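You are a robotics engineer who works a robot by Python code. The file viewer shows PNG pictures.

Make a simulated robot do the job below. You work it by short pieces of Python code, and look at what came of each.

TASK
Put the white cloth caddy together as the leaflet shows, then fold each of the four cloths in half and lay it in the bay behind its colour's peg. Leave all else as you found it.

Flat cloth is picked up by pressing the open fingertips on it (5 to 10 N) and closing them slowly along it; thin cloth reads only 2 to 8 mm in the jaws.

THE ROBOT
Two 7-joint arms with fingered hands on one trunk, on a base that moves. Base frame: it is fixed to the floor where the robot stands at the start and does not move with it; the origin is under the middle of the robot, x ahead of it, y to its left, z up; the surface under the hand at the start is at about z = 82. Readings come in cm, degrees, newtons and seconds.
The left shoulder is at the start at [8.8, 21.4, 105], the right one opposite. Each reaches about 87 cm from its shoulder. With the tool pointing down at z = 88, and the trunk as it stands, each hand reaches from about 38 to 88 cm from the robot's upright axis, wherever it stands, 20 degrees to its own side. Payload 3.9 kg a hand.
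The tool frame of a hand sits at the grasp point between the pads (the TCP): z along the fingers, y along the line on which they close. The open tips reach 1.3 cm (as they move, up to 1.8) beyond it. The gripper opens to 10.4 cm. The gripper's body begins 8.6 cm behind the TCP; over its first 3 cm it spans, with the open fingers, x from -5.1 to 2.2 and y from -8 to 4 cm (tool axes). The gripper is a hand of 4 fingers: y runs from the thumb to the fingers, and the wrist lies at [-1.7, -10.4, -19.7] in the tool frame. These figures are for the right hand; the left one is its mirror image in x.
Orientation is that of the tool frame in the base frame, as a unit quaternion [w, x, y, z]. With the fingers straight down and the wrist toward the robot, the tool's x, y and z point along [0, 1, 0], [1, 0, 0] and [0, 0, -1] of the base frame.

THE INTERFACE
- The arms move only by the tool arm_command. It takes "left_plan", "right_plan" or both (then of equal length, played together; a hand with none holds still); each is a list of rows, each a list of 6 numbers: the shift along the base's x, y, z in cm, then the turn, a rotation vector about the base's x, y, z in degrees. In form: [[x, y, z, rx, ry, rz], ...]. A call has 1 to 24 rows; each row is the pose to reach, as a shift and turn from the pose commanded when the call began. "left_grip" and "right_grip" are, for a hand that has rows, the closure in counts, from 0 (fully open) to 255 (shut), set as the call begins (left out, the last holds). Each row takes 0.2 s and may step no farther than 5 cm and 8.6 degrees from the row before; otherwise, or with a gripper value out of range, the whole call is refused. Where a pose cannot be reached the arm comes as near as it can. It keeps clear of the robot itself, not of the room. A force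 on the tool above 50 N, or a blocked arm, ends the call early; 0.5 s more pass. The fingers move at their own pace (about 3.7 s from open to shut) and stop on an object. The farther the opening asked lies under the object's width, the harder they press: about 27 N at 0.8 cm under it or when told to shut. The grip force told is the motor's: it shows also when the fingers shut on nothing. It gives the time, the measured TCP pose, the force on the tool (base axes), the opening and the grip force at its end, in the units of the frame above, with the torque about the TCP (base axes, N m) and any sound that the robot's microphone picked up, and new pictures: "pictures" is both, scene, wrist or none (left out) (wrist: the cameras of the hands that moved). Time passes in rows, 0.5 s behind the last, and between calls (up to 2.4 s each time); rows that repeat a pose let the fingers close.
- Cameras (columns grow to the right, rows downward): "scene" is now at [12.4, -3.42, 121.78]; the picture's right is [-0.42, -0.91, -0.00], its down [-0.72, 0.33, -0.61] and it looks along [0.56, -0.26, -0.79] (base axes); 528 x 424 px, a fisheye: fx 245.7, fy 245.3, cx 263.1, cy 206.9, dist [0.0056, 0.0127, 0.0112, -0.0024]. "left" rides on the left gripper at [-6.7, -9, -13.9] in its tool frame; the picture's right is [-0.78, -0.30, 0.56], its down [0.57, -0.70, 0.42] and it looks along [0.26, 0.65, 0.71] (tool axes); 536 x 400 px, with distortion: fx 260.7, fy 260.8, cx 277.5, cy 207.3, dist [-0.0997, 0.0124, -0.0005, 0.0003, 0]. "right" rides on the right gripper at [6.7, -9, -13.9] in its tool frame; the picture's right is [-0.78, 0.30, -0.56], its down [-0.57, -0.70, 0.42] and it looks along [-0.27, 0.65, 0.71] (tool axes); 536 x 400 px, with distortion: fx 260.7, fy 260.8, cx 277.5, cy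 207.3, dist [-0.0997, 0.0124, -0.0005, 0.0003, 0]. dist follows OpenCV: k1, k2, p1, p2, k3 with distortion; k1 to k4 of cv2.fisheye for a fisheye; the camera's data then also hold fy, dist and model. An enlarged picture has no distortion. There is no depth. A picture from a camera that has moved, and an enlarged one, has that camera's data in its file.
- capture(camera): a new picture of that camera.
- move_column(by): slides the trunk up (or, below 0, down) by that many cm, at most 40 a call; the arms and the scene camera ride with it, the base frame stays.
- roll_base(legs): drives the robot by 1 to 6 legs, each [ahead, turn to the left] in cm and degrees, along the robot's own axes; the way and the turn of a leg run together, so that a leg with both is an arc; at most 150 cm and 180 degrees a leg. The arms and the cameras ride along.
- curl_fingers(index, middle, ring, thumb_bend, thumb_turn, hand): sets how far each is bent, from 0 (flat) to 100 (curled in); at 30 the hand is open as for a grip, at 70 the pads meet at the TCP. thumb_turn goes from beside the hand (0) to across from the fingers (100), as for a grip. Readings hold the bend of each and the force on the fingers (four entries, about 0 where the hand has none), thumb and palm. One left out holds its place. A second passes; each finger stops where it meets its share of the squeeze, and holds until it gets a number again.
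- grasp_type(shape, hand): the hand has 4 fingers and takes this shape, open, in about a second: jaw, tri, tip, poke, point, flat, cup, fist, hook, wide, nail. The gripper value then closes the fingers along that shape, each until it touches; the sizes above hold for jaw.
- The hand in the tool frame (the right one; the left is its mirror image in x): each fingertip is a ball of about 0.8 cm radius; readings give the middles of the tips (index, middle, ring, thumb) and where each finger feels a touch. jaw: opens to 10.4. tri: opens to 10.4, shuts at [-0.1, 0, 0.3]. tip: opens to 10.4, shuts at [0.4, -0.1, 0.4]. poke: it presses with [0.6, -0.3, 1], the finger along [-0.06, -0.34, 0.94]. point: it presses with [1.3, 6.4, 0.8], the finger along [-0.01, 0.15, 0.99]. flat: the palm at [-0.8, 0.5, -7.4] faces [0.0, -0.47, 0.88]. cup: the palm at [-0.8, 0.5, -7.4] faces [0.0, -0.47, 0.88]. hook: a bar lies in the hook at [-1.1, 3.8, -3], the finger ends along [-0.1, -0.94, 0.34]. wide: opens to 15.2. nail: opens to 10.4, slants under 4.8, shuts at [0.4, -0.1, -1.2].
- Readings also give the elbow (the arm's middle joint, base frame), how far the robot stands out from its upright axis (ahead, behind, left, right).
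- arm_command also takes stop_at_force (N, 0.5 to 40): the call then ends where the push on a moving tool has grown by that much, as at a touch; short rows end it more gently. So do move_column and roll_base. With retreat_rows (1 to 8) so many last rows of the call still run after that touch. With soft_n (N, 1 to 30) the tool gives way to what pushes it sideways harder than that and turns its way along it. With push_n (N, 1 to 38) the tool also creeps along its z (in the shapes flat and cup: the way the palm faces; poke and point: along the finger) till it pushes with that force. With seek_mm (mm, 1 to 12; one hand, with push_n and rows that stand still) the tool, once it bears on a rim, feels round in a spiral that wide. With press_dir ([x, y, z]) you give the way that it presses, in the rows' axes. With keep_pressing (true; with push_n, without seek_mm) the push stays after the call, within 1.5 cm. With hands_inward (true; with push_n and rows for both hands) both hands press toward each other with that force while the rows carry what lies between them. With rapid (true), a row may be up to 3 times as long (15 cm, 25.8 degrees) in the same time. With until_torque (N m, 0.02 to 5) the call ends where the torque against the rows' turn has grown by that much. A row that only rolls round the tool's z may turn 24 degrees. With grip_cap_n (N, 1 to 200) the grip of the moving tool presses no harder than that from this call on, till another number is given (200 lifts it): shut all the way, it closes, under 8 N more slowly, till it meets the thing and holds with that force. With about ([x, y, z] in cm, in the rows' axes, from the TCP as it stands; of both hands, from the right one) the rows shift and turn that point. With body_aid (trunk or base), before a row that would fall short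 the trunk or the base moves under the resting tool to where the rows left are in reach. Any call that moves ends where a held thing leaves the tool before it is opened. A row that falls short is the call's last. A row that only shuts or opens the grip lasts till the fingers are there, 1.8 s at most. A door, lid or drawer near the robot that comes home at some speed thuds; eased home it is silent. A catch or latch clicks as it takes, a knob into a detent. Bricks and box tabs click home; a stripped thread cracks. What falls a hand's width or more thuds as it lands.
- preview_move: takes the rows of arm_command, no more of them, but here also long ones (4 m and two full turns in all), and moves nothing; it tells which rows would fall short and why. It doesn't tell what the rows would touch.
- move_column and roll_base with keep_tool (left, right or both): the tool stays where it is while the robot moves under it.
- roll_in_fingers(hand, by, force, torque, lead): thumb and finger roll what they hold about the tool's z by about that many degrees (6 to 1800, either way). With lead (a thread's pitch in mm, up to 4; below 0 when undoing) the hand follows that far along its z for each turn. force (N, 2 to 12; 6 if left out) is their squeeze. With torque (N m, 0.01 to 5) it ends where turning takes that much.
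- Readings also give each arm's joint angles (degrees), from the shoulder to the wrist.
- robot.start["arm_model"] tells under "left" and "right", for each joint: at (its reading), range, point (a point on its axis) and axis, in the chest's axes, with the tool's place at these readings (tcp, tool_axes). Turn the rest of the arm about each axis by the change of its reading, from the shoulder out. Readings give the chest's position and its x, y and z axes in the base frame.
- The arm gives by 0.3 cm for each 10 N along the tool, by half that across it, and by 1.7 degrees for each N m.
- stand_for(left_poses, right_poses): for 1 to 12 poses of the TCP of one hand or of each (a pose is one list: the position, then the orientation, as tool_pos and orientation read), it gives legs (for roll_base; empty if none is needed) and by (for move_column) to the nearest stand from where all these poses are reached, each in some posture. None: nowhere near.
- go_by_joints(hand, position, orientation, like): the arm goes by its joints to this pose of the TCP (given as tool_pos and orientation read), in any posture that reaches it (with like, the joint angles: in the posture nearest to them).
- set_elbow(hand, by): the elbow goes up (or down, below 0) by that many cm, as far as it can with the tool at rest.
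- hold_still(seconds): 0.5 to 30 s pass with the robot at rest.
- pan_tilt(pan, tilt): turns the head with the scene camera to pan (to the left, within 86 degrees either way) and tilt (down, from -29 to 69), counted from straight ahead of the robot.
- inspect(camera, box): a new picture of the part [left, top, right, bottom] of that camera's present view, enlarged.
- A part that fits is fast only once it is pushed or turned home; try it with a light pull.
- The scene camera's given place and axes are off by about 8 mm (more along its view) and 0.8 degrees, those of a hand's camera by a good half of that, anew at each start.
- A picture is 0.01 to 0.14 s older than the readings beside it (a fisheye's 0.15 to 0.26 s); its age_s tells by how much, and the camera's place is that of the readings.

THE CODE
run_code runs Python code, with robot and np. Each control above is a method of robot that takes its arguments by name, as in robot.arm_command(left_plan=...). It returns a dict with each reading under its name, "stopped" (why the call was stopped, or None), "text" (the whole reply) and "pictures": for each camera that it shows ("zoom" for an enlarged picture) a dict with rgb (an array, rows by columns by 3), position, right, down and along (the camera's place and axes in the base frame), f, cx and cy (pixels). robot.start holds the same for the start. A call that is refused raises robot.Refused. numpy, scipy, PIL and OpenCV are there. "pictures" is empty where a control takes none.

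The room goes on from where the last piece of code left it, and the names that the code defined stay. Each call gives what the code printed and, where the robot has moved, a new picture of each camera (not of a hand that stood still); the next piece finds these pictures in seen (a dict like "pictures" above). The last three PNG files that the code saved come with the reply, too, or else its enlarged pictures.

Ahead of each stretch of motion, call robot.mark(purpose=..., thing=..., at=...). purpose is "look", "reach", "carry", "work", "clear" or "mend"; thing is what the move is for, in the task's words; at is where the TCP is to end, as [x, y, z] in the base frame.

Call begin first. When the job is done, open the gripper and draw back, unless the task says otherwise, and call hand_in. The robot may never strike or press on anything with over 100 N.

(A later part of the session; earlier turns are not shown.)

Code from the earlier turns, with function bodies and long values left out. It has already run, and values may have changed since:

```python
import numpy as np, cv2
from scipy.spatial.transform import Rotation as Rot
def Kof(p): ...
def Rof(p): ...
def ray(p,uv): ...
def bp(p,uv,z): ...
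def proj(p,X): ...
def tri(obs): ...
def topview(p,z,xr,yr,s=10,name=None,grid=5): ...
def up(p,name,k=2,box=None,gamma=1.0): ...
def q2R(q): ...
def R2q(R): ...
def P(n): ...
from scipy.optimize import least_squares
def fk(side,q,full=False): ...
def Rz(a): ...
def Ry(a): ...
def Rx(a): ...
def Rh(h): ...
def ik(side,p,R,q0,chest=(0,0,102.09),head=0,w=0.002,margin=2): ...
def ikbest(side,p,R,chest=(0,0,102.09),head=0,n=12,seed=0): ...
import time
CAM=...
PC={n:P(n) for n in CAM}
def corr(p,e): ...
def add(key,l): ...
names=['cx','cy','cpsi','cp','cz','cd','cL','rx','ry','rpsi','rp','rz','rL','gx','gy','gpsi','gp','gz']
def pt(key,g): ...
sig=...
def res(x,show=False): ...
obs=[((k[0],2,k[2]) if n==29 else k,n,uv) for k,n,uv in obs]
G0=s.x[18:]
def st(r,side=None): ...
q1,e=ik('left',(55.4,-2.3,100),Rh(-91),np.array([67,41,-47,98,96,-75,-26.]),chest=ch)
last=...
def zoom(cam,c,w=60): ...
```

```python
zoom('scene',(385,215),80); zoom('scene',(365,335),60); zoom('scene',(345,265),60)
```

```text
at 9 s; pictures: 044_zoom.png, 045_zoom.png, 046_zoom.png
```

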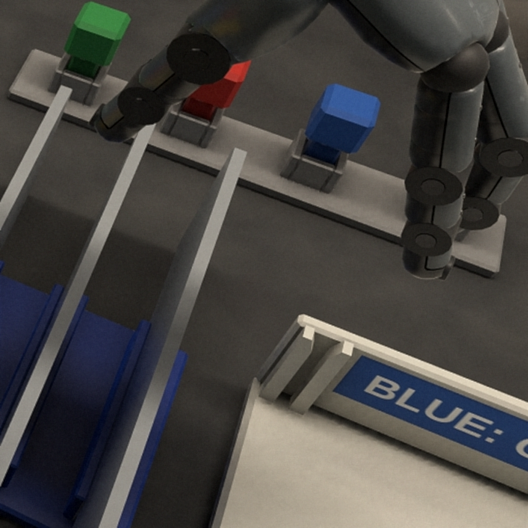

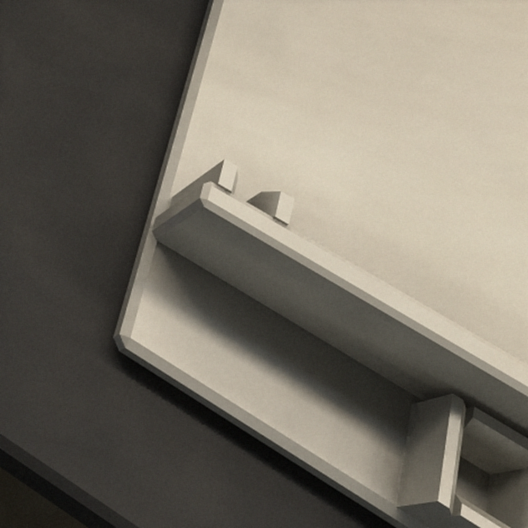

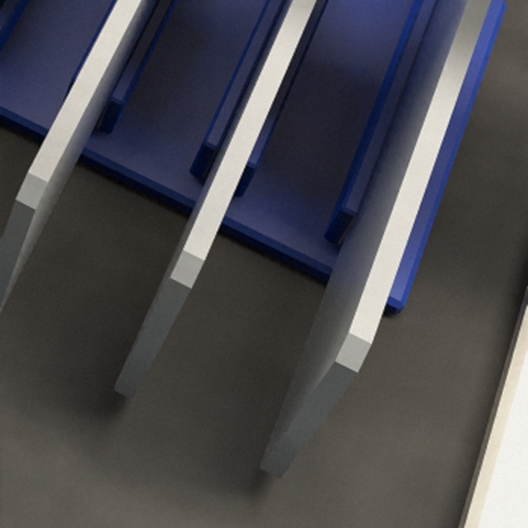

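```python
ST={n:(c,0) for n,c in CAM.items()}
for n in (38,39,40,41,42,43): ST[n]=('left',1)
for n in (16,21,22,23,28,31,33): ST[n]=('scene',1)
for n in (44,45,46): ST[n]=('scene',2)
add(('f',0,-1),[(38,(287,67)),(45,(285,208))]);add(('f',0,1),[(38,(365,104)),(45,(229,177))])
add(('pan',4,-1),[(39,(206,83.5)),(46,(359,339))]);add(('pan',3,-1),[(39,(444.5,278.5)),(46,(193,256))]);add(('pan',2,-1),[(46,(38,177))])
add(('b',0,1),[(40,(316,92)),(44,(309,333))]);add(('b',0,-1),[(40,(294,38)),(44,(347,347))])
add(('f',1,1),[(41,(359,225))]);add(('f',1,-1),[(41,(324,207))]);add(('f',2,1),[(41,(90,96))]);add(('f',2,-1),[(41,(70,86))])
add(('f',3,1),[(43,(322,110))]);add(('f',3,-1),[(43,(303,100))]);add(('f',4,1),[(43,(161,33))]);add(('f',4,-1),[(43,(148,27))])
add(('pan',4,1),[(42,(258,154)),(44,(240,151))]);add(('pan',3,1),[(42,(291,365))]);add(('pan',2,1),[(44,(65,88))])
def solve(obs,g_init,show=True,fix=None):
    ns=sorted({n for _,n,_ in obs}); 
    for n in ns:
        if n not in PC: PC[n]=P(n)
    sts=sorted({ST[n] for n in ns}); cams=list(sig)
    ssig=np.array([[.04,.04,.04,.08,.08,.08] if s_[0]=='scene' else [.2,.2,.2,.25,.25,.25] for s_ in sts])
    W=[np.linalg.norm(pt(key,g_init)-PC[n]['position'])/PC[n]['f'] for key,n,uv in obs]
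    ng=len(g_init)
    def unpack(x):
        return {c:x[6*i:6*i+6] for i,c in enumerate(cams)},x[18:18+ng],{s_:x[18+ng+6*i:24+ng+6*i] for i,s_ in enumerate(sts)}
    def res(x,show=False):
        E,g,D=unpack(x); cc={n:corr(PC[n],E[ST[n][0]]+D[ST[n]]) for n in ns}; out=[]
        for (key,n,uv),w in zip(obs,W):
            e=(proj(cc[n],pt(key,g))[0]-uv)*w
            if show and np.abs(e).max()>0.08: print(key,n,e)
            out+=list(e/(0.04 if key[0] in 'bf' else 0.1))
        return np.r_[out,np.concatenate([E[c]/sig[c] for c in sig]),(x[18+ng:].reshape(-1,6)/ssig).ravel()]
    s=least_squares(res,np.r_[np.zeros(18),g_init,np.zeros(6*len(sts))])
    E,g,D=unpack(s.x); sd=np.sqrt(np.diag(np.linalg.inv(s.jac.T@s.jac)))
    if show:
        res(s.x,True); print(E); print(D)
        print([(n,round(float(v),2),round(float(e),2)) for n,v,e in zip(names,g,sd[18:])])
    return E,g,D
sig={'scene':np.array([.4,.4,.6,.5,.5,.5]),'left':np.array([.25,.25,.35,.3,.3,.3]),'right':np.array([.25,.25,.35,.3,.3,.3])}
E0,G0,D0=solve(obs,G0)
```

```text
('b', 1, 1) 11 [-0.03  0.1 ]
('b', 1, -1) 11 [0.   0.08]
('b', 1, -1) 18 [ 0.03 -0.11]
('f', 0, -1) 12 [ 0.09 -0.08]
('pan', 4, 1) 16 [ 0.01 -0.08]
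('pan', 4, 1) 32 [0.05 0.14]
('pan', 3, 1) 9 [-0.06 -0.12]
('pan', 3, 1) 16 [ 0.1  -0.01]
('pan', 4, -1) 9 [-0.01  0.13]
('pan', 4, -1) 16 [-0.02  0.17]
('pan', 4, -1) 22 [-0.08  0.17]
('pan', 3, -1) 16 [-0.01  0.1 ]
('pan', 3, -1) 22 [-0.05  0.12]
('pan', 2, -1) 9 [-0.1  -0.15]
('pan', 2, -1) 16 [ 0.14 -0.16]
('pan', 1, -1) 9 [ 0.07 -0.09]
('pan', 1, -1) 16 [ 0.15 -0.09]
('pan', 0, -1) 9 [-0.15 -0.11]
('peg', 0) 16 [ 0.11 -0.01]
('peg', 1) 32 [-0.14 -0.06]
('peg', 2) 32 [-0.09 -0.12]
('peg', 2) 10 [-0.08  0.05]
('peg', 2) 33 [0.14 0.23]
('peg', 2) 18 [-0.1  -0.05]
('peg', 3) 32 [-0.12 -0.1 ]
('peg', 3) 33 [-0.04  0.19]
('peg', 3) 18 [ 0.1  -0.01]
('pan', 4, -1) 39 [-0.07  0.1 ]
('pan', 4, -1) 46 [0.02 0.12]
('pan', 3, -1) 39 [-0.09  0.09]
('pan', 3, -1) 46 [0.   0.12]
('pan', 2, -1) 46 [-0.03  0.14]
('pan', 4, 1) 42 [0.05 0.09]
('pan', 3, 1) 42 [0.08 0.06]
{'scene': array([-0.26, -0.37,  0.21,  0.14,  0.22, -0.71]), 'left': array([ 0.28,  0.11, -0.06, -0.02, -0.42, -0.2 ]), 'right': array([ 0.03,  0.14, -0.33,  0.47,  0.26, -0.16])}
{('left', 0): array([ 0.32,  0.  , -0.11,  0.23, -0.32, -0.27]), ('left', 1): array([-0.15,  0.07,  0.09, -0.25,  0.02,  0.13]), ('right', 0): array([ 0.02,  0.09, -0.11,  0.32,  0.18, -0.11]), ('scene', 0): array([-0.  , -0.02, -0.05,  0.02,  0.05, -0.2 ]), ('scene', 1): array([ 0.02,  0.02,  0.03, -0.06,  0.01,  0.14]), ('scene', 2): array([-0.02,  0.  ,  0.02,  0.05, -0.06,  0.05])}
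[('cx', 46.07, 0.15), ('cy', -8.74, 0.12), ('cpsi', -0.96, 0.16), ('cp', 16.83, 0.06), ('cz', 88.15, 0.26), ('cd', 0.85, 0.01), ('cL', 14.27, 0.05), ('rx', 55.13, 0.19), ('ry', 15.84, 0.16), ('rpsi', -1.21, 0.17), ('rp', 4.54, 0.02), ('rz', 90.3, 0.26), ('rL', 14.02, 0.06), ('gx', 78.91, 0.29), ('gy', 6.1, 0.21), ('gpsi', -0.5, 0.35), ('gp', 6.94, 0.03), ('gz', 88.11, 0.27)]
at 9 s; pictures: none, as the robot has not moved
```

```python
src3=r'''
from scipy.spatial.transform import Slerp
from scipy.ndimage import gaussian_filter1d
def pose(side,r=None):
    r=r or last
    return np.array(r[side+'_tool_pos'],float),q2R(r[side+'_orientation'])
def dense(p0,Rr0,wps,rnd=0.0,N=400):
    Ps=[np.array(p0,float)]+[np.array(w[0],float) for w in wps]; Rs=[Rr0]
    for w in wps: Rs.append(Rs[-1] if w[1] is None else w[1])
    L=[max(np.linalg.norm(Ps[i+1]-Ps[i]),np.degrees(Rot.from_matrix(Rs[i+1]@Rs[i].T).magnitude())*5/8.6,1e-4) for i in range(len(wps))]
    s=np.r_[0,np.cumsum(L)]; u=np.linspace(0,s[-1],N)
    p=np.stack([np.interp(u,s,np.array(Ps)[:,k]) for k in range(3)],1)
    Q=Slerp(s,Rot.from_matrix(np.array(Rs)))(u).as_quat()
    for i in range(1,N):
        if Q[i]@Q[i-1]<0: Q[i]*=-1
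    if rnd>0 and len(wps)>1:
        sg=rnd/s[-1]*N; k=min(int(4*sg)+1,N-1)
        def sm(a):
            e=np.r_[2*a[0]-a[k:0:-1],a,2*a[-1]-a[-2:-k-2:-1]]; return gaussian_filter1d(e,sg,axis=0,mode='nearest')[k:-k]
        p=sm(p); Q=sm(Q); p[0]=Ps[0]; p[-1]=Ps[-1]
    return p,Rot.from_quat(Q),s[-1]
def ease(n,a=0.25):
    t=np.linspace(0,1,2001); v=np.minimum(1,np.minimum(t,1-t)/a+0.25); c=np.r_[0,np.cumsum(v[1:])]; c/=c[-1]
    return np.interp(np.arange(1,n+1)/n,t,c)
def traj(side,wps,v=3.5,n=None,rnd=1.5,start=None,a=0.25):
    p0,Rr0=start or pose(side)
    p,Rr,L=dense(p0,Rr0,wps,rnd)
    n=n or max(2,int(np.ceil(L/v*(1+0.6*a))))
    f=ease(n,a)*(len(p)-1); ii=np.arange(len(p))
    pp=np.stack([np.interp(f,ii,p[:,k]) for k in range(3)],1); RR=Slerp(ii,Rr)(np.clip(f,0,len(p)-1)).as_matrix()
    return [(pp[i],RR[i]) for i in range(n)]
def torows(T,p0,Rr0):
    return [[float(x) for x in np.r_[p-p0,np.degrees(Rot.from_matrix(R@Rr0.T).as_rotvec())]] for p,R in T]
def cnt(gap): return int(np.clip(round(255*(1-gap/10.4)),0,255))
def run(left=None,right=None,lg=None,rg=None,pv=False,quiet=False,**kw):
    global last
    Ts={k:list(v) for k,v in (('left',left),('right',right)) if v}
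    n=max(len(v) for v in Ts.values())
    for v in Ts.values(): v+= [v[-1]]*(n-len(v))
    if pv:
        k=max(1,int(np.ceil(n/24))); idx=list(range(n-1,-1,-k))[::-1]
        r=robot.preview_move(**{s+'_plan':torows([v[i] for i in idx],*pose(s)) for s,v in Ts.items()}); print(r['text']); return r
    nc=int(np.ceil(n/24)); cuts=np.linspace(0,n,nc+1).round().astype(int)
    for c in range(nc):
        a={s+'_plan':torows(v[cuts[c]:cuts[c+1]],*pose(s)) for s,v in Ts.items()}
        if c==0:
            if lg is not None: a['left_grip']=lg
            if rg is not None: a['right_grip']=rg
        r=robot.arm_command(**a,**kw); last=r
        if r['stopped']: break
    if not quiet:
        for s in Ts: st1(r,s)
        tail(r)
    return r
def ypr(R):
    y=R[:,1]; z=R[:,2]; h=np.degrees(np.arctan2(y[1],y[0])); e=np.degrees(Rot.from_matrix(R@Rh(h).T).as_rotvec())
    return np.array([h,e[0],e[1]])
def st1(r,s):
    print(s,np.array(r[s+'_tool_pos']),'hd,rx,ry',ypr(q2R(r[s+'_orientation'])),'F',r[s+'_contact_force'],'T',r[s+'_ft_torque'],'gap',r[s+'_finger_gap'],'gf',r[s+'_finger_force'],'ff',r[s+'_finger forces'],'j',np.round(r[s+'_joint angles']).astype(int).tolist(),'elb',np.round(r[s+'_elbow']))
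def tail(r):
    extra={k:v for k,v in r.items() if k not in robot.start and k not in ('pictures',)}
    oth=[l for l in r['text'].split('\n') if l.split(':')[0] not in r]
    print('t',r.get('time_s'),'stopped',r['stopped'],'chest',r.get('chest position'),'base',r.get('robot x, y, heading'),extra,oth)
'''
exec(src3); open('m.py','w').write(src3)
c5=(pt(('pan',4,1),G0)+pt(('pan',4,-1),G0))/2; print(c5)
robot.mark(purpose='reach',thing='first end wall',at=[54.8,-2.35,88.1])
r=run(left=traj('left',[((54.8,-2.35,92.6),Rh(-91.2))],n=14),lg=cnt(2.2))
print(r['left_fingertips'])
p,R=pose('left'); print([p+R@t for t in np.array(r['left_fingertips'])])
zoom('scene',proj(robot.capture(camera='scene')['pictures']['scene'],p)[0],60)
```

```text
[54.75 -2.33 90.3 ]
left [54.85 -2.37 92.53] hd,rx,ry [-91.03  -0.    -0.11] F [0.5, -1.1, 0.3] T [0.17, 0.06, -0.06] gap 2.18 gf 0.0 ff [0.0, 0.1, 0.0, 0.0, 0.0, 0.0] j [60, 40, -49, 100, 90, -71, -28] elb [ 34.  34. 106.]
t 12.0 stopped None chest [0.01, 0.01, 114.05] base [0.44, 0.08, -0.0] {"left joints allow a turn about the tool's z of": [150.0, -180.0]} []
[[-0.79, 1.91, 0.41], [1.15, 1.91, 0.44], [3.1, 1.96, -0.01], [0.0, -1.88, 0.33]]
[array([54.03, -4.27, 92.12]), array([55.97, -4.3 , 92.09]), array([57.91, -4.39, 92.55]), array([54.88, -0.49, 92.2 ])]
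at 12 s; pictures: scene, left, 049_zoom.png
```

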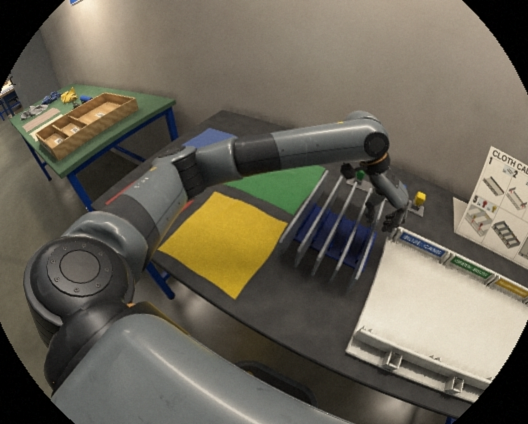

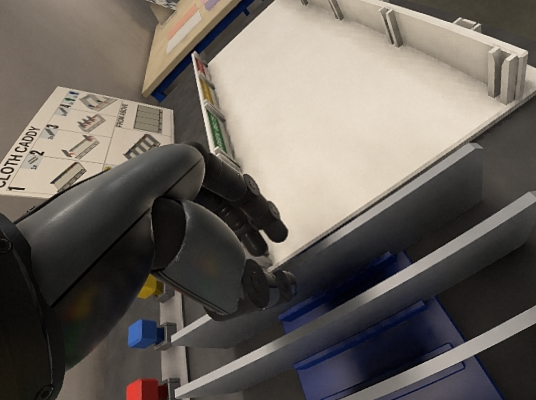

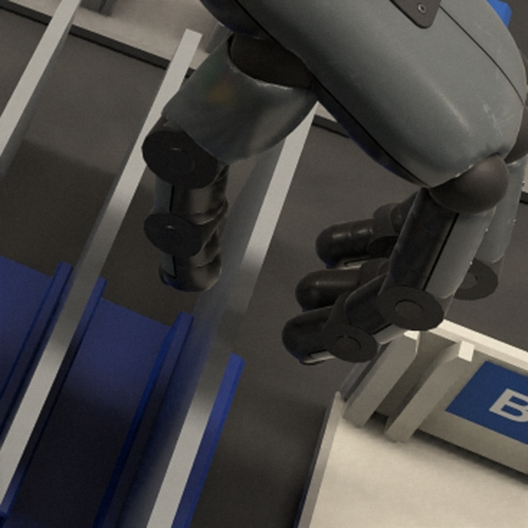

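```python
pz=corr(P(49),E0['scene']+D0[('scene',2)])
print('thumb',bp(pz,(191,270),92.2),'index',bp(pz,(307,339),92.12),'middle',bp(pz,(320,292),92.1))
print('panel5',bp(pz,[(262,235),(182,470),(293,150)],90.3)); print('panel4',bp(pz,[(191,35),(118,215)],90.3))
print('thumb knuckle',bp(pz,(175,154),96.0),bp(pz,(178,230),94))
zoom('left',(270,250),130)
```

```text
thumb [55.06 -0.44 92.2 ] index [54.18 -4.21 92.12] middle [56.35 -4.21 92.1 ]
panel5 [[59.78 -2.41 90.3 ]
 [48.85 -2.25 90.3 ]
 [64.46 -2.55 90.3 ]]
panel4 [[68.69  1.99 90.3 ]
 [58.16  2.07 90.3 ]]
thumb knuckle [55.71  1.52 96.  ] [54.69  0.5  94.  ]
at 12 s; pictures: 051_zoom.png
```

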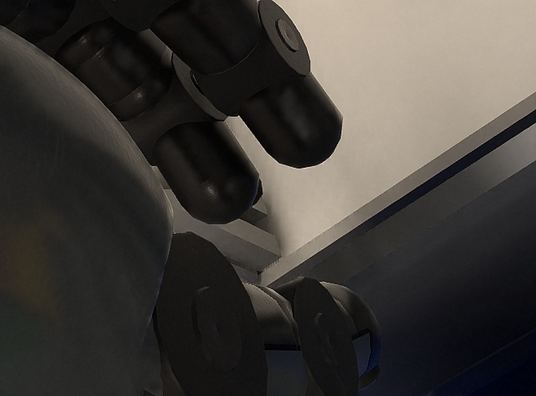

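```python
r=run(left=traj('left',[((54.8,-2.5,90.5),Rh(-91.2)),((54.8,-2.5,88.5),Rh(-91.2))],n=6),stop_at_force=6)
if not r['stopped']:
    r=run(left=traj('left',[((54.8,-2.35,88.5),Rh(-91.2))],n=2)+[(np.array((54.8,-2.35,88.5)),Rh(-91.2))]*3,lg=255)
    print(r['left_fingertips'])
zoom('scene',proj(robot.capture(camera='scene')['pictures']['scene'],pose('left')[0])[0],60)
```

```text
left [54.76 -2.52 88.5 ] hd,rx,ry [-91.15   0.11  -0.12] F [0.1, -0.4, 0.2] T [0.08, 0.02, -0.02] gap 2.18 gf 0.1 ff [0.1, 0.1, 0.0, 0.0, 0.0, 0.1] j [58, 39, -52, 98, 87, -68, -30] elb [ 33.  34. 105.]
t 14.1 stopped None chest [0.01, 0.01, 114.05] base [0.44, 0.08, -0.0] {"left joints allow a turn about the tool's z of": [150.0, -180.0]} []
left [54.85 -2.33 88.54] hd,rx,ry [-91.72   0.11  -0.23] F [0.1, -0.8, 0.3] T [0.06, -0.06, -0.08] gap 0.0 gf 26.4 ff [14.2, 5.9, 5.1, 0.0, 25.0, 0.0] j [58, 39, -52, 98, 88, -69, -32] elb [ 33.  34. 105.]
t 15.6 stopped None chest [0.0, -0.0, 114.05] base [0.44, 0.08, -0.0] {'left_mean force': [-0.07, -0.75, 0.73], 'left_touch': [[-0.71, 0.32, 0.42], [1.08, 0.17, 0.34], [3.02, 0.21, 0.05], [0.07, -0.37, 0.32]], 'right_mean force': [0.05, 0.18, 0.08], "left joints allow a turn about the tool's z of": [150.0, -180.0]} []
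[[-0.76, 0.71, 0.42], [1.14, 0.77, 0.41], [3.01, 0.73, 0.09], [0.15, -0.95, 0.27]]
at 16 s; pictures: scene, left, 055_zoom.png
```

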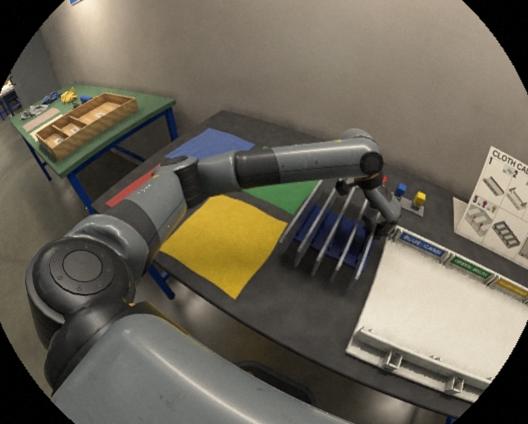

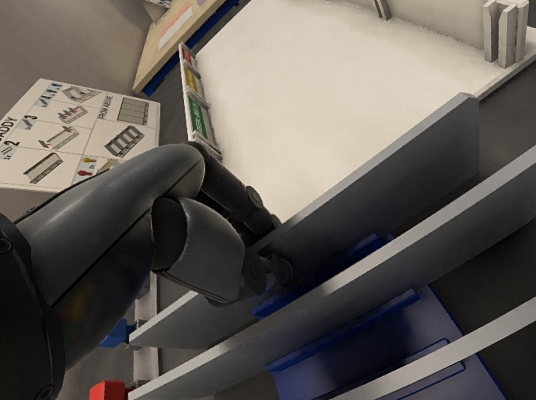

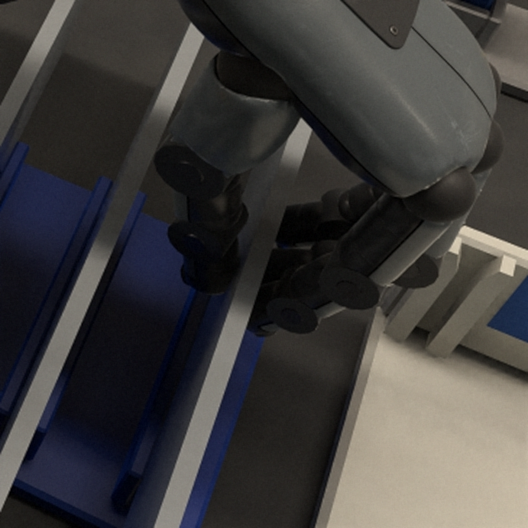

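```python
za=zoom('left',(470,135),110); zb=zoom('left',(150,335),70)
print(pose('left'))
robot.mark(purpose='carry',thing='first end wall',at=[46.1,-8.75,88.6])
r=run(left=traj('left',[((54.8,-2.35,96.3),Rh(-91.2)),((46.1,-8.75,96.3),Rh(-91)),((46.1,-8.75,95.2),Rh(-91))],n=12,rnd=1.0))
print(r['left_fingertips'])
zoom('left',(470,135),110)
```

```text
(array([54.85, -2.33, 88.54]), array([[ 1.  , -0.03,  0.  ],
       [-0.03, -1.  ,  0.  ],
       [ 0.  , -0.  , -1.  ]]))
left [46.06 -8.72 95.23] hd,rx,ry [-90.69  -0.23   0.23] F [0.8, -0.4, -1.3] T [0.05, 0.1, -0.06] gap 0.0 gf 27.1 ff [16.1, 6.3, 4.3, 0.0, 26.8, 0.0] j [62, 38, -53, 115, 83, -70, -9] elb [ 34.  33. 106.]
t 18.3 stopped None chest [-0.0, -0.02, 114.21] base [0.44, 0.08, -0.0] {'left_touch': [[-0.85, 0.4, 0.37], [1.11, 0.22, 0.32], [2.93, 0.0, 0.05], [0.11, -0.29, 0.34]], "left joints allow a turn about the tool's z of": [170.0, -160.0]} []
[[-0.7, 0.84, 0.4], [1.07, 0.68, 0.34], [3.02, 0.56, 0.12], [0.05, -0.88, 0.37]]
at 18 s; pictures: scene, left, 057_zoom.png, 058_zoom.png, 060_zoom.png
```

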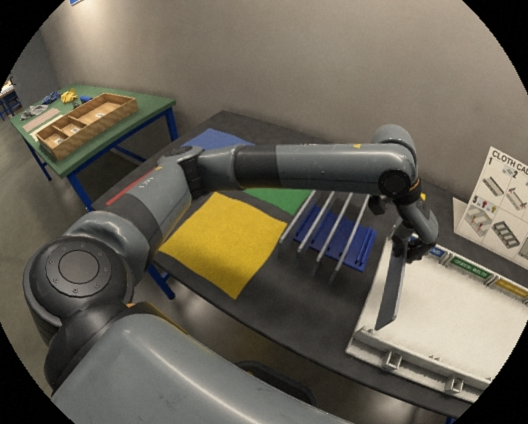

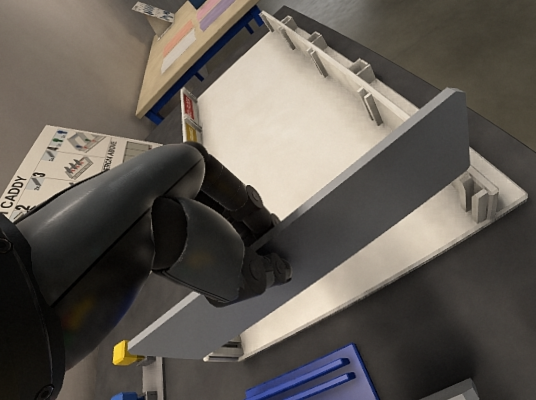

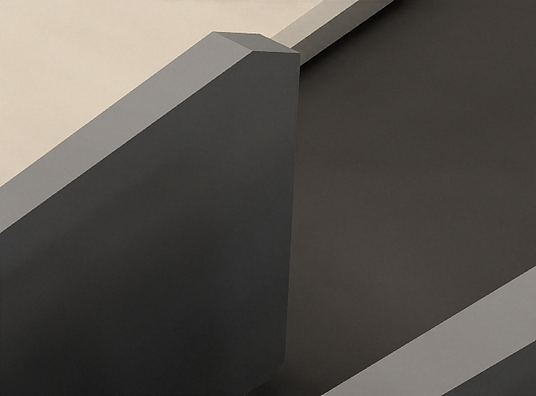

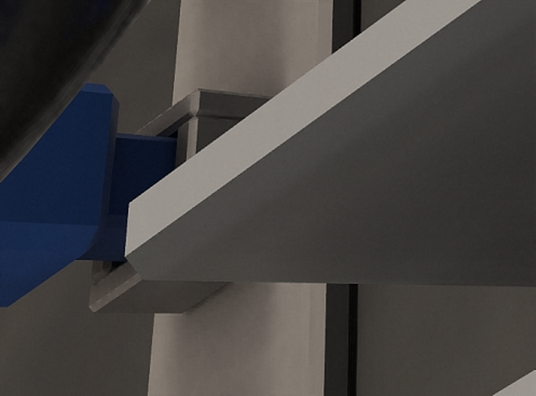

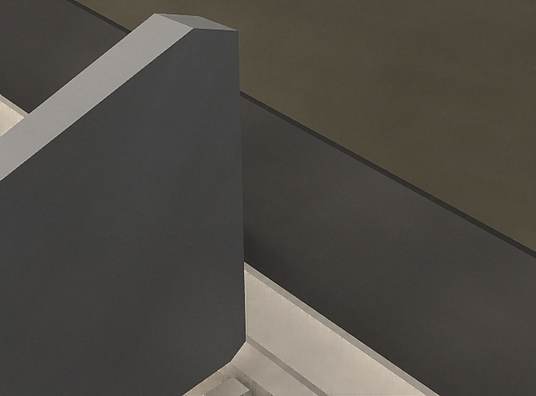

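```python
zoom('left',(470,195),80); zoom('left',(180,345),140); zoom('scene',(380,320),60)
```

```text
at 18 s; pictures: 062_zoom.png, 063_zoom.png, 064_zoom.png
```

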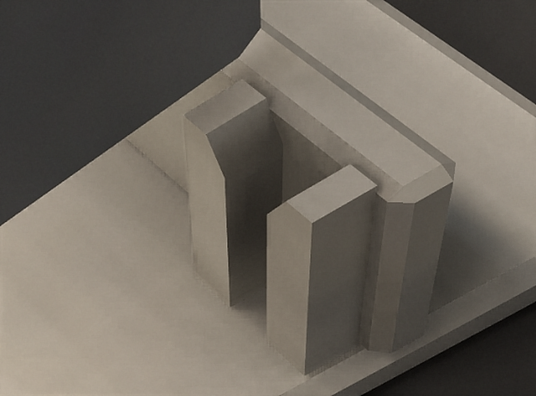

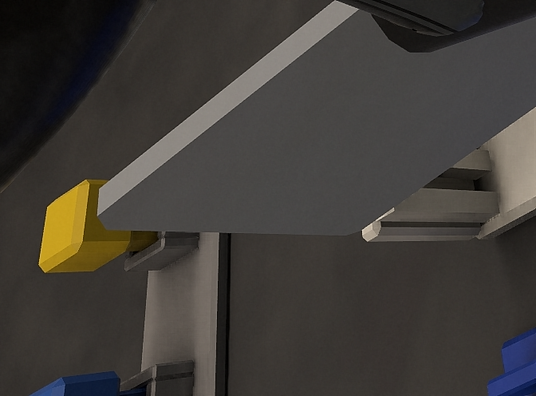

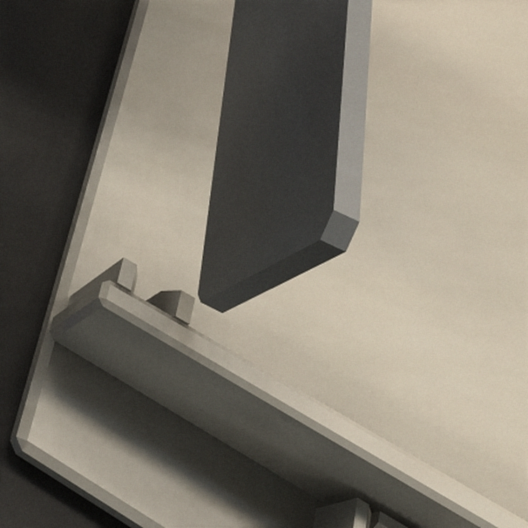

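```python
zoom('left',(220,350),60); zoom('scene',(403,240),60); zoom('left',(345,85),100)
```

```text
at 18 s; pictures: 065_zoom.png, 066_zoom.png, 067_zoom.png
```

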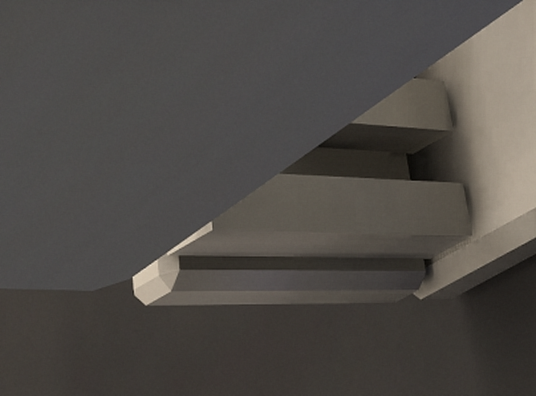

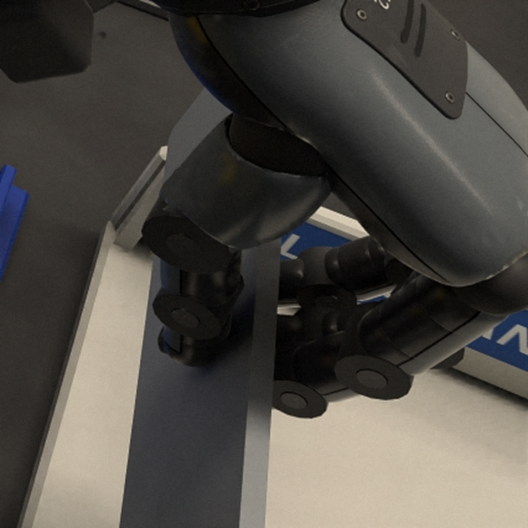

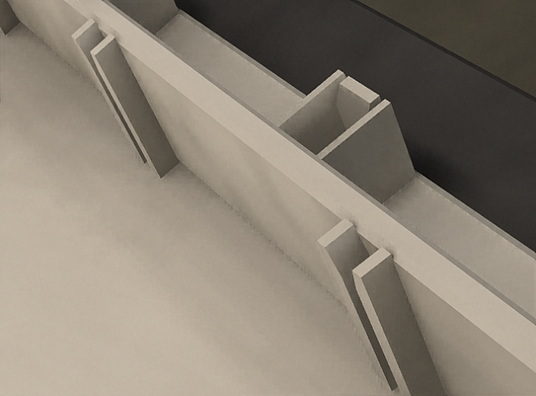

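```python
# panel keypoints: end e(+1 far/-1 near), level 0 bottom,1 lower,2 upper,3 top, face s(+1 left)
def pkp(dim,e,lv,s):
    L,H,t,c=dim
    return np.array([e*(L/2-(c if lv in(0,3) else 0)),s*t/2,[0,c,H-c,H][lv]])
def ppose(v): return v[:3],Rz(v[5])@Ry(v[4])@Rx(v[3])
def solve2(obs,g_init,PP,dim0,show=True,pri=None):
    ns=sorted({n for _,n,_ in obs})
    for n in ns:
        if n not in PC: PC[n]=P(n)
    sts=sorted({ST[n] for n in ns}); cams=list(sig); pk=list(PP)
    ssig=np.array([[.04,.04,.04,.1,.1,.1] if s_[0]=='scene' else [.2,.2,.2,.25,.25,.25] for s_ in sts])
    ng=len(g_init); o1=18+ng; o2=o1+4; o3=o2+6*len(pk)
    def PT(key,g,dim,pp):
        if key[0]=='P':
            t,R=ppose(pp[key[1]]); return t+R@pkp(dim,*key[2:])
        return pt(key,g)
    W=np.array([np.linalg.norm(PT(key,g_init,dim0,PP)-PC[n]['position'])/PC[n]['f'] for key,n,uv in obs])
    SG=np.array([0.035 if k[0] in 'bfP' else 0.12 for k,_,_ in obs]); UV=np.array([o[2] for o in obs])
    idx={n:[i for i,o in enumerate(obs) if o[1]==n] for n in ns}; keys=list({o[0] for o in obs}); ki=np.array([keys.index(o[0]) for o in obs])
    def unpack(x):
        return {c:x[6*i:6*i+6] for i,c in enumerate(cams)},x[18:o1],x[o1:o2],{k:x[o2+6*i:o2+6*i+6] for i,k in enumerate(pk)},{s_:x[o3+6*i:o3+6*i+6] for i,s_ in enumerate(sts)}
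    def res(x,show=False):
        E,g,dim,pp,D=unpack(x); X=np.array([PT(k,g,dim,pp) for k in keys])[ki]; e=np.zeros((len(obs),2))
        for n in ns: e[idx[n]]=proj(corr(PC[n],E[ST[n][0]]+D[ST[n]]),X[idx[n]])
        e=(e-UV)*W[:,None]
        if show:
            for o,ee,sg in zip(obs,e,SG):
                if np.abs(ee).max()>2.2*sg: print(o[0],o[1],ee)
        ex=[] if pri is None else pri(E,g,dim,pp,D)
        return np.r_[(e/SG[:,None]).ravel(),np.concatenate([E[c]/sig[c] for c in sig]),(x[o3:].reshape(-1,6)/ssig).ravel(),ex]
    s=least_squares(res,np.r_[np.concatenate([E0[c] for c in cams]),g_init,dim0,np.concatenate([PP[k] for k in pk]),np.zeros(6*len(sts))],x_scale='jac',max_nfev=15)
    out=unpack(s.x); sd=unpack(np.sqrt(np.diag(np.linalg.inv(s.jac.T@s.jac))))
    if show:
        res(s.x,True); print(out[0]); print(out[4])
        print([(n,round(float(v),2),round(float(e),2)) for n,v,e in zip(names,out[1],sd[1])]); print('dim',out[2],sd[2])
        for k in pk: print(k,out[3][k],sd[3][k])
    return out
for n in (57,58): ST[n]=('left',2)
for n in (60,62,63,65,67): ST[n]=('left',3)
ST[64]=('scene',2)
def addP(name,n,l):
    for k,uv in l: obs.append((('P',name)+k,n,np.array(uv,float)))
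addP('rack5',46,[((-1,3,1),(348,334)),((-1,3,-1),(371,344)),((-1,2,1),(335,362)),((-1,2,-1),(358,373)),((-1,1,1),(260,468)),((-1,1,-1),(280,477))])
addP('rack5',39,[((-1,3,1),(219,95)),((-1,3,-1),(193,72)),((-1,2,1),(251,91)),((-1,2,-1),(224,68)),((-1,1,1),(238,237))])
addP('rack5',42,[((1,3,1),(259,166)),((1,3,-1),(257,143))])
addP('h1',60,[((-1,3,1),(194,28)),((-1,3,-1),(155,13)),((-1,2,1),(238,31)),((-1,2,-1),(199,16)),((-1,1,1),(246,341)),((-1,0,1),(231,362))])
addP('h1',62,[((-1,1,1),(261,28)),((-1,0,1),(240,58))])
addP('h1',63,[((1,3,1),(98,216)),((1,3,-1),(101,188)),((1,2,1),(109,230)),((1,1,1),(346,235))])
addP('h1',65,[((1,1,1),(91,291))])
addP('h1',64,[((-1,3,1),(334,209)),((-1,3,-1),(359,222)),((-1,2,1),(321,240)),((-1,2,-1),(345,252)),((-1,1,1),(200,301)),((-1,1,-1),(223,313))])
add(('f',0,-1),[(62,(227,107)),(64,(186,308))]);add(('f',0,1),[(62,(331,194)),(64,(129,274))])
add(('f',1,-1),[(67,(337,235))]);add(('f',1,1),[(67,(372,263))]);add(('f',2,-1),[(67,(84,30))]);add(('f',2,1),[(67,(103,46))])
PP={'rack5':np.array([54.75,-2.33,82.8,0,0,-1.2]),'h1':np.array([46,-8.7,89.5,0,0,2.])}
t=time.time()
E0,G0,dim,PP,D0=solve2(obs,G0,PP,np.array([29,7.5,.6,.5])); print(time.time()-t)
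```

```text
('b', 1, 1) 11 [-0.03  0.09]
('b', 1, -1) 18 [ 0.03 -0.11]
('f', 0, -1) 12 [ 0.08 -0.08]
('P', 'rack5', -1, 3, -1) 46 [-0.01  0.1 ]
('P', 'h1', -1, 1, 1) 60 [ 0.11 -0.1 ]
('P', 'h1', -1, 0, 1) 60 [-0.12  0.2 ]
('P', 'h1', -1, 1, 1) 62 [ 0.11 -0.1 ]
('P', 'h1', -1, 0, 1) 62 [-0.13  0.21]
('P', 'h1', 1, 3, -1) 63 [0.05 0.08]
('P', 'h1', -1, 3, 1) 64 [-0.03  0.1 ]
('P', 'h1', -1, 2, 1) 64 [ 0.01 -0.09]
('P', 'h1', -1, 2, -1) 64 [ 0.06 -0.08]
{'scene': array([-0.28, -0.28,  0.17,  0.16,  0.21, -0.66]), 'left': array([ 0.25,  0.11, -0.07, -0.09, -0.35, -0.15]), 'right': array([ 0.02,  0.16, -0.37,  0.42,  0.23, -0.16])}
{('left', 0): array([ 0.33, -0.  , -0.07,  0.19, -0.27, -0.21]), ('left', 1): array([-0.02,  0.07,  0.11, -0.16, -0.05,  0.11]), ('left', 3): array([-0.16,  0.  , -0.06, -0.09,  0.08, -0.  ]), ('right', 0): array([ 0.01,  0.1 , -0.12,  0.29,  0.16, -0.11]), ('scene', 0): array([-0.  , -0.02, -0.04, -0.03,  0.12, -0.25]), ('scene', 1): array([ 0.01,  0.  ,  0.03, -0.05, -0.02,  0.15]), ('scene', 2): array([-0.01,  0.01,  0.01,  0.08, -0.09,  0.08])}
[('cx', 45.99, 0.14), ('cy', -8.72, 0.12), ('cpsi', -0.99, 0.15), ('cp', 16.85, 0.06), ('cz', 88.08, 0.25), ('cd', 0.85, 0.01), ('cL', 14.28, 0.05), ('rx', 55.07, 0.18), ('ry', 15.86, 0.16), ('rpsi', -1.25, 0.17), ('rp', 4.55, 0.02), ('rz', 90.24, 0.25), ('rL', 14.02, 0.06), ('gx', 78.86, 0.29), ('gy', 6.1, 0.2), ('gpsi', -0.55, 0.4), ('gp', 6.94, 0.04), ('gz', 88.02, 0.27)]
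dim [29.24  8.07  0.6   0.51] [0.12 0.04 0.01 0.01]
rack5 [54.64 -2.3  82.2   0.39  0.49 -1.56] [0.17 0.14 0.27 0.16 0.16 0.17]
h1 [45.92 -8.56 89.27  1.53  0.6   3.24] [0.14 0.12 0.26 0.12 0.18 0.17]
1.4017300605773926
at 18 s; pictures: none, as the robot has not moved
```

```python
def pkp(dim,e,lv,s):
    L,H,t,c=dim; cb=CB
    return np.array([e*(L/2-[cb,0,0,c][lv]),s*t/2,[0,cb,H-c,H][lv]])
for CB in (0.3,):
    E0,G0,dim,PP,D0=solve2(obs,G0,PP,dim)
pc=corr(PC[62],E0['left']+D0[('left',3)]); G=dict(zip(names,G0))
def toC(X): return (np.atleast_2d(X)-[G['cx'],G['cy'],0])@Rz(G['cpsi'])
print('ribA top',toC(bp(pc,[(286,202),(311,224),(377,187),(351,164)],G['cz'])))
print('ribB top',toC(bp(pc,[(184,116),(206,134),(268,99),(245,79)],G['cz'])))
# vertical edge lengths
def onplane(p,uv,n,d):
    r_=ray(p,uv); o=p['position']; return o+r_*((d-o@n)/(r_@n))[:,None]
nx=Rz(G['cpsi'])[:,0]; X0=bp(pc,(311,224),G['cz'])
print(toC(onplane(pc,[(311,224),(305,375),(267,214),(267,340),(224,180),(230,306),(194,272)],nx,X0@nx)))
```

```text
('b', 1, 1) 11 [-0.03  0.09]
('b', 1, -1) 18 [ 0.03 -0.11]
('f', 0, -1) 12 [ 0.08 -0.08]
{'scene': array([-0.27, -0.3 ,  0.18,  0.12,  0.21, -0.66]), 'left': array([ 0.26,  0.09, -0.06, -0.11, -0.34, -0.14]), 'right': array([ 0.02,  0.16, -0.36,  0.41,  0.22, -0.17])}
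{('left', 0): array([ 0.34,  0.01, -0.07,  0.17, -0.26, -0.22]), ('left', 1): array([ 0.03,  0.06,  0.13, -0.14, -0.1 ,  0.1 ]), ('left', 3): array([-0.2 , -0.01, -0.08, -0.11,  0.12,  0.02]), ('right', 0): array([ 0.01,  0.1 , -0.12,  0.28,  0.15, -0.12]), ('scene', 0): array([-0.  , -0.02, -0.04, -0.01,  0.12, -0.26]), ('scene', 1): array([ 0.01,  0.01,  0.03, -0.06, -0.02,  0.15]), ('scene', 2): array([-0.01,  0.01,  0.01,  0.08, -0.09,  0.08])}
[('cx', 45.96, 0.14), ('cy', -8.74, 0.12), ('cpsi', -0.98, 0.15), ('cp', 16.83, 0.06), ('cz', 88.08, 0.25), ('cd', 0.85, 0.01), ('cL', 14.26, 0.05), ('rx', 55.04, 0.18), ('ry', 15.83, 0.16), ('rpsi', -1.26, 0.17), ('rp', 4.54, 0.02), ('rz', 90.24, 0.25), ('rL', 14.0, 0.06), ('gx', 78.79, 0.28), ('gy', 6.07, 0.2), ('gpsi', -0.54, 0.4), ('gp', 6.94, 0.03), ('gz', 88.02, 0.27)]
dim [29.    7.99  0.6   0.6 ] [0.11 0.03 0.01 0.01]
rack5 [54.54 -2.25 82.5   0.29 -0.13 -1.26] [0.17 0.14 0.27 0.15 0.17 0.17]
h1 [45.85 -8.56 89.51  1.26  0.01  3.52] [0.14 0.12 0.25 0.12 0.18 0.17]
ribA top [[-13.83   0.68  88.08]
 [-13.82   1.08  88.08]
 [-14.64   1.09  88.08]
 [-14.66   0.67  88.08]]
ribB top [[-13.84  -1.05  88.08]
 [-13.85  -0.67  88.08]
 [-14.66  -0.64  88.08]
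 [-14.68  -1.05  88.08]]
[[-13.82   1.08  88.08]
 [-13.82   1.13  83.17]
 [-13.82   0.39  87.34]
 [-13.82   0.42  83.18]
 [-13.82  -0.34  87.27]
 [-13.82  -0.31  83.18]
 [-13.82  -1.04  83.22]]
at 18 s; pictures: none, as the robot has not moved
```

```python
def slot(k,G0=None,zb=83.15):
    G=dict(zip(names,G0 if G0 is not None else globals()['G0']))
    t=np.array([G['cx'],G['cy'],zb])+Rz(G['cpsi'])@[0,-G['cp']*k,0]; return t,Rz(G['cpsi'])
def toolfor(side,held,target,tp=None):
    (t0,Ra),(t1,Rb)=held,target; p,R=tp or pose(side); dR=Rb@Ra.T
    return t1+dR@(p-t0),dR@R
held=ppose(PP['h1']); tp0=pose('left')
A=toolfor('left',held,slot(0,zb=88.7)); B=toolfor('left',held,slot(0,zb=86.6)); print(A[0],ypr(A[1]),B[0])
robot.mark(purpose='carry',thing='first end wall',at=[float(v) for v in toolfor('left',held,slot(0))[0]])
T=traj('left',[A],n=3); T+=traj('left',[B],n=5,start=A,a=0.1)
r=run(left=T,stop_at_force=4)
zoom('left',(480,170),90); zoom('left',(200,345),100);
```

```text
[46.17 -8.79 94.42] [-95.19  -1.47   0.26] [46.17 -8.79 92.32]
left [46.24 -8.82 92.3 ] hd,rx,ry [-95.04  -1.25   0.17] F [-0.2, -0.2, -1.4] T [0.09, -0.02, -0.02] gap 0.0 gf 26.8 ff [15.8, 6.3, 4.8, 0.1, 27.1, 0.1] j [59, 37, -54, 113, 84, -68, -17] elb [ 34.  33. 105.]
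t 20.4 stopped None chest [-0.0, -0.02, 114.21] base [0.44, 0.08, -0.0] {'left_touch': [[-0.86, 0.25, 0.39], [1.11, 0.19, 0.23], [2.96, 0.07, -0.08], [0.04, -0.4, 0.27]], "left joints allow a turn about the tool's z of": [170.0, -170.0]} []
at 20 s; pictures: scene, left, 069_zoom.png, 070_zoom.png
```

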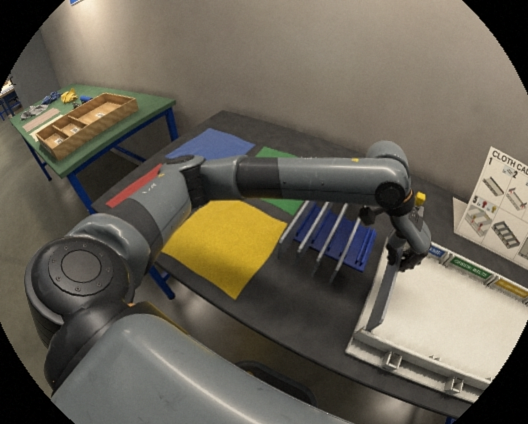

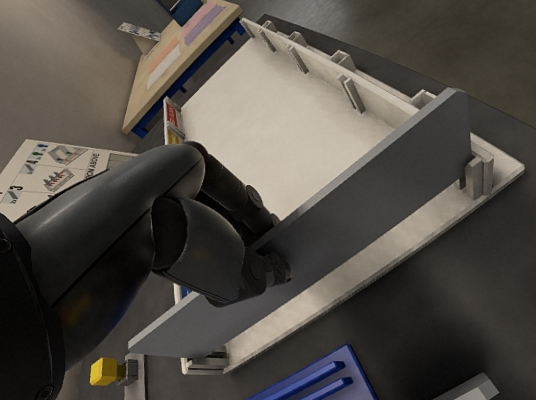

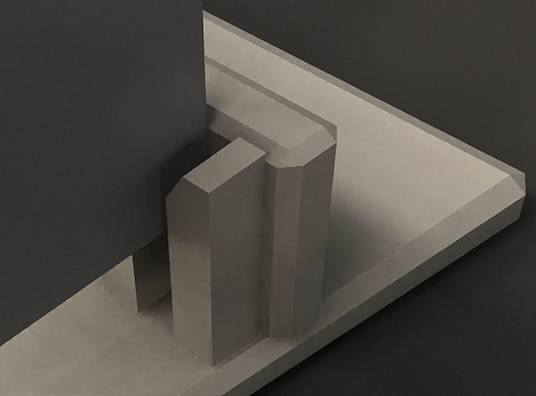

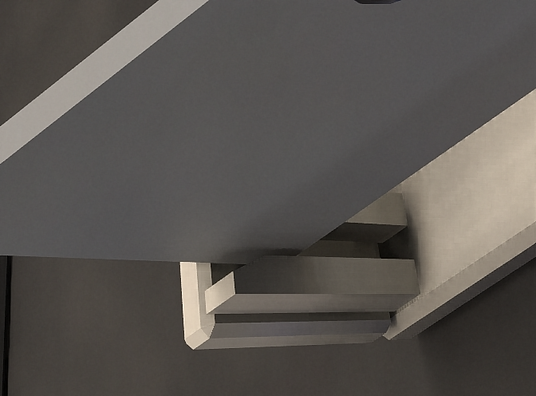

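```python
robot.mark(purpose='work',thing='first end wall',at=[46.2,-8.8,88.7])
p,R=pose('left')
r=run(left=traj('left',[((p[0],p[1],88.4),R)],n=10,a=0.1),stop_at_force=15)
print(r['left_fingertips'])
zoom('left',(490,130),90); zoom('left',(170,345),100);
```

```text
left [46.15 -8.84 89.06] hd,rx,ry [-95.05  -1.38  -0.17] F [0.2, 2.4, 11.7] T [0.17, 0.01, -0.07] gap 0.0 gf 27.0 ff [16.0, 5.8, 5.2, 0.0, 30.1, 0.0] j [56, 36, -56, 112, 80, -65, -19] elb [ 33.  33. 104.]
t 22.8 stopped None chest [-0.09, 0.04, 114.23] base [0.44, 0.08, -0.0] {'left_touch': [[-0.75, 0.3, 0.31], [1.13, 0.09, 0.28], [2.95, -0.03, 0.03], [0.17, -0.43, 0.32]], "left joints allow a turn about the tool's z of": [170.0, -110.0]} []
[[-0.68, 0.76, 0.4], [1.07, 0.68, 0.34], [3.02, 0.56, 0.12], [0.05, -0.88, 0.37]]
at 23 s; pictures: scene, left, 073_zoom.png, 074_zoom.png
```

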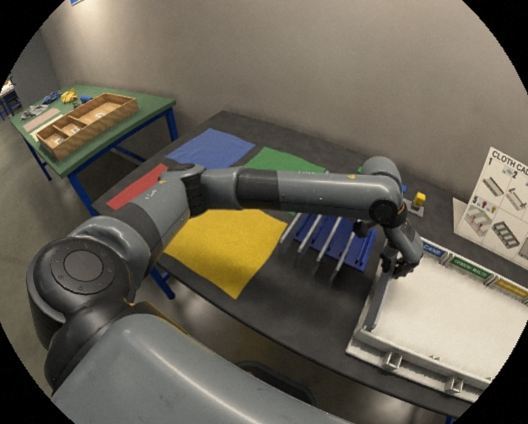

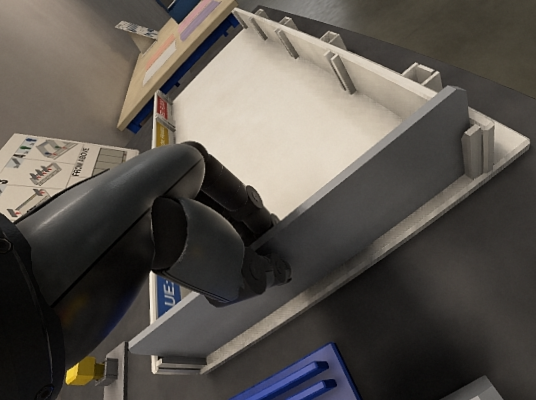

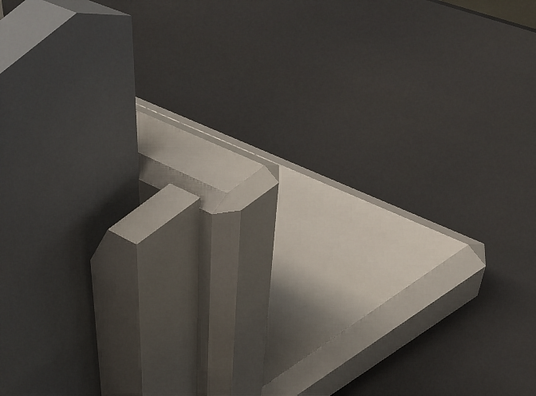

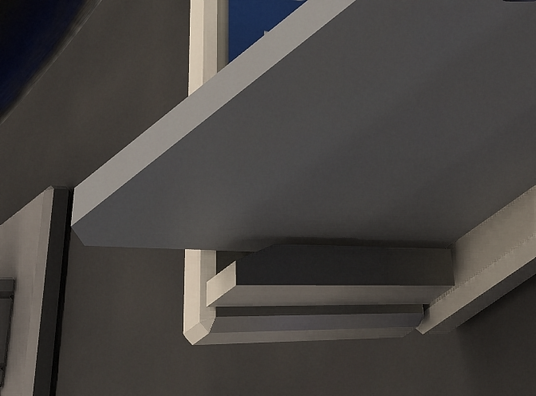

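```python
zoom('left',(465,170),50); zoom('left',(215,350),40)
ST[73]=ST[74]=('left',4)
pc=corr(P(73),E0['left'])
a=bp(pc,(137,243),G0[4]); print('rib corner',toC(a))
ny=Rz(G0[2])[:,1]
print(toC(onplane(pc,[(131,16),(76,13)],ny,a@ny-0.78)))
pc=corr(P(74),E0['left'])
a=bp(pc,(236,283),G0[4]); print('rib corner',toC(a))
print(toC(onplane(pc,[(73,227),(85,245)],ny,a@ny-0.78)))
```

```text
rib corner [[-13.94   1.04  88.08]]
[[-14.66   0.26  90.61]
 [-14.05   0.26  91.22]]
rib corner [[14.01  0.97 88.08]]
[[13.88  0.19 91.14]
 [14.45  0.19 90.58]]
at 23 s; pictures: 076_zoom.png, 077_zoom.png
```

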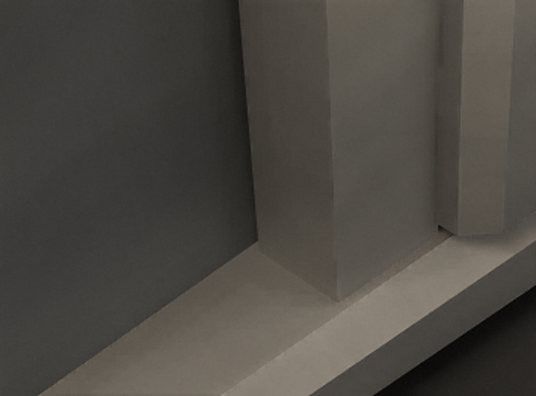

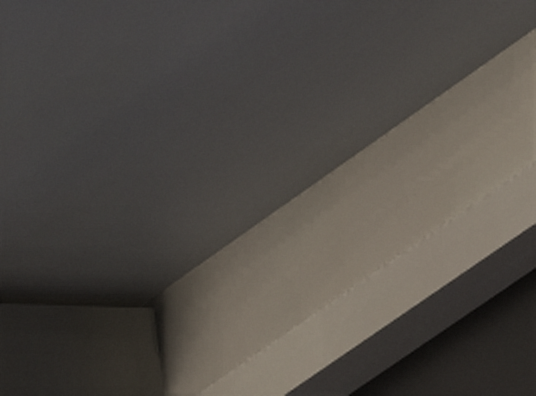

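```python
p,R=pose('left')
r=run(left=traj('left',[((p[0],p[1],p[2]-0.5),R)],n=4,a=0.1),stop_at_force=14)
print(r['text'][-400:])
p,R=pose('left')
r=run(left=traj('left',[((p[0],p[1],p[2]+1.0),R)],n=5,a=0.1))
zoom('left',(465,170),50);
```

```text
left [46.15 -8.85 89.01] hd,rx,ry [-95.05  -1.62  -0.39] F [0.1, 4.0, 20.9] T [0.16, 0.02, -0.07] gap 0.0 gf 27.2 ff [16.8, 6.8, 4.8, 0.0, 33.0, 0.1] j [56, 36, -56, 112, 80, -65, -19] elb [ 33.  33. 104.]
t 23.9 stopped None chest [-0.19, 0.07, 114.2] base [0.44, 0.08, -0.0] {'left_touch': [[-0.79, 0.3, 0.43], [1.12, 0.04, 0.29], [3.02, 0.0, -0.04], [0.16, -0.4, 0.32]], "left joints allow a turn about the tool's z of": [170.0, -110.0]} []
.2, 132.3, 88.6, -84.3, 8.0]
right_elbow: [-6.1, -47.71, 107.12]
left joints allow a turn about the tool's z of: [170.0, -110.0]
trunk travel left (down, up): [-59.4, 34.6]
robot x, y, heading: [0.44, 0.08, -0.0]
stands out: [53.0, 24.0, 40.0, 56.0]
chest position: [-0.19, 0.07, 114.2]
chest axes: [[1.0, 0.0001, 0.0018], [-0.0001, 1.0, -0.0009], [-0.0018, 0.0009, 1.0]]
head pan, tilt: [29.9, 48.1]
left [46.15 -8.83 89.11] hd,rx,ry [-95.16  -1.26   0.06] F [0.2, 1.2, 3.7] T [0.12, 0.03, -0.07] gap 0.0 gf 26.5 ff [15.7, 6.7, 4.4, 0.1, 28.7, 0.0] j [56, 36, -56, 112, 81, -65, -19] elb [ 33.  33. 104.]
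t 25.0 stopped None chest [-0.02, 0.01, 114.17] base [0.44, 0.08, -0.0] {'left_touch': [[-0.73, 0.33, 0.33], [1.16, 0.21, 0.3], [3.01, 0.0, -0.01], [0.05, -0.46, 0.3]], "left joints allow a turn about the tool's z of": [170.0, -110.0]} []
at 25 s; pictures: scene, 080_zoom.png
```

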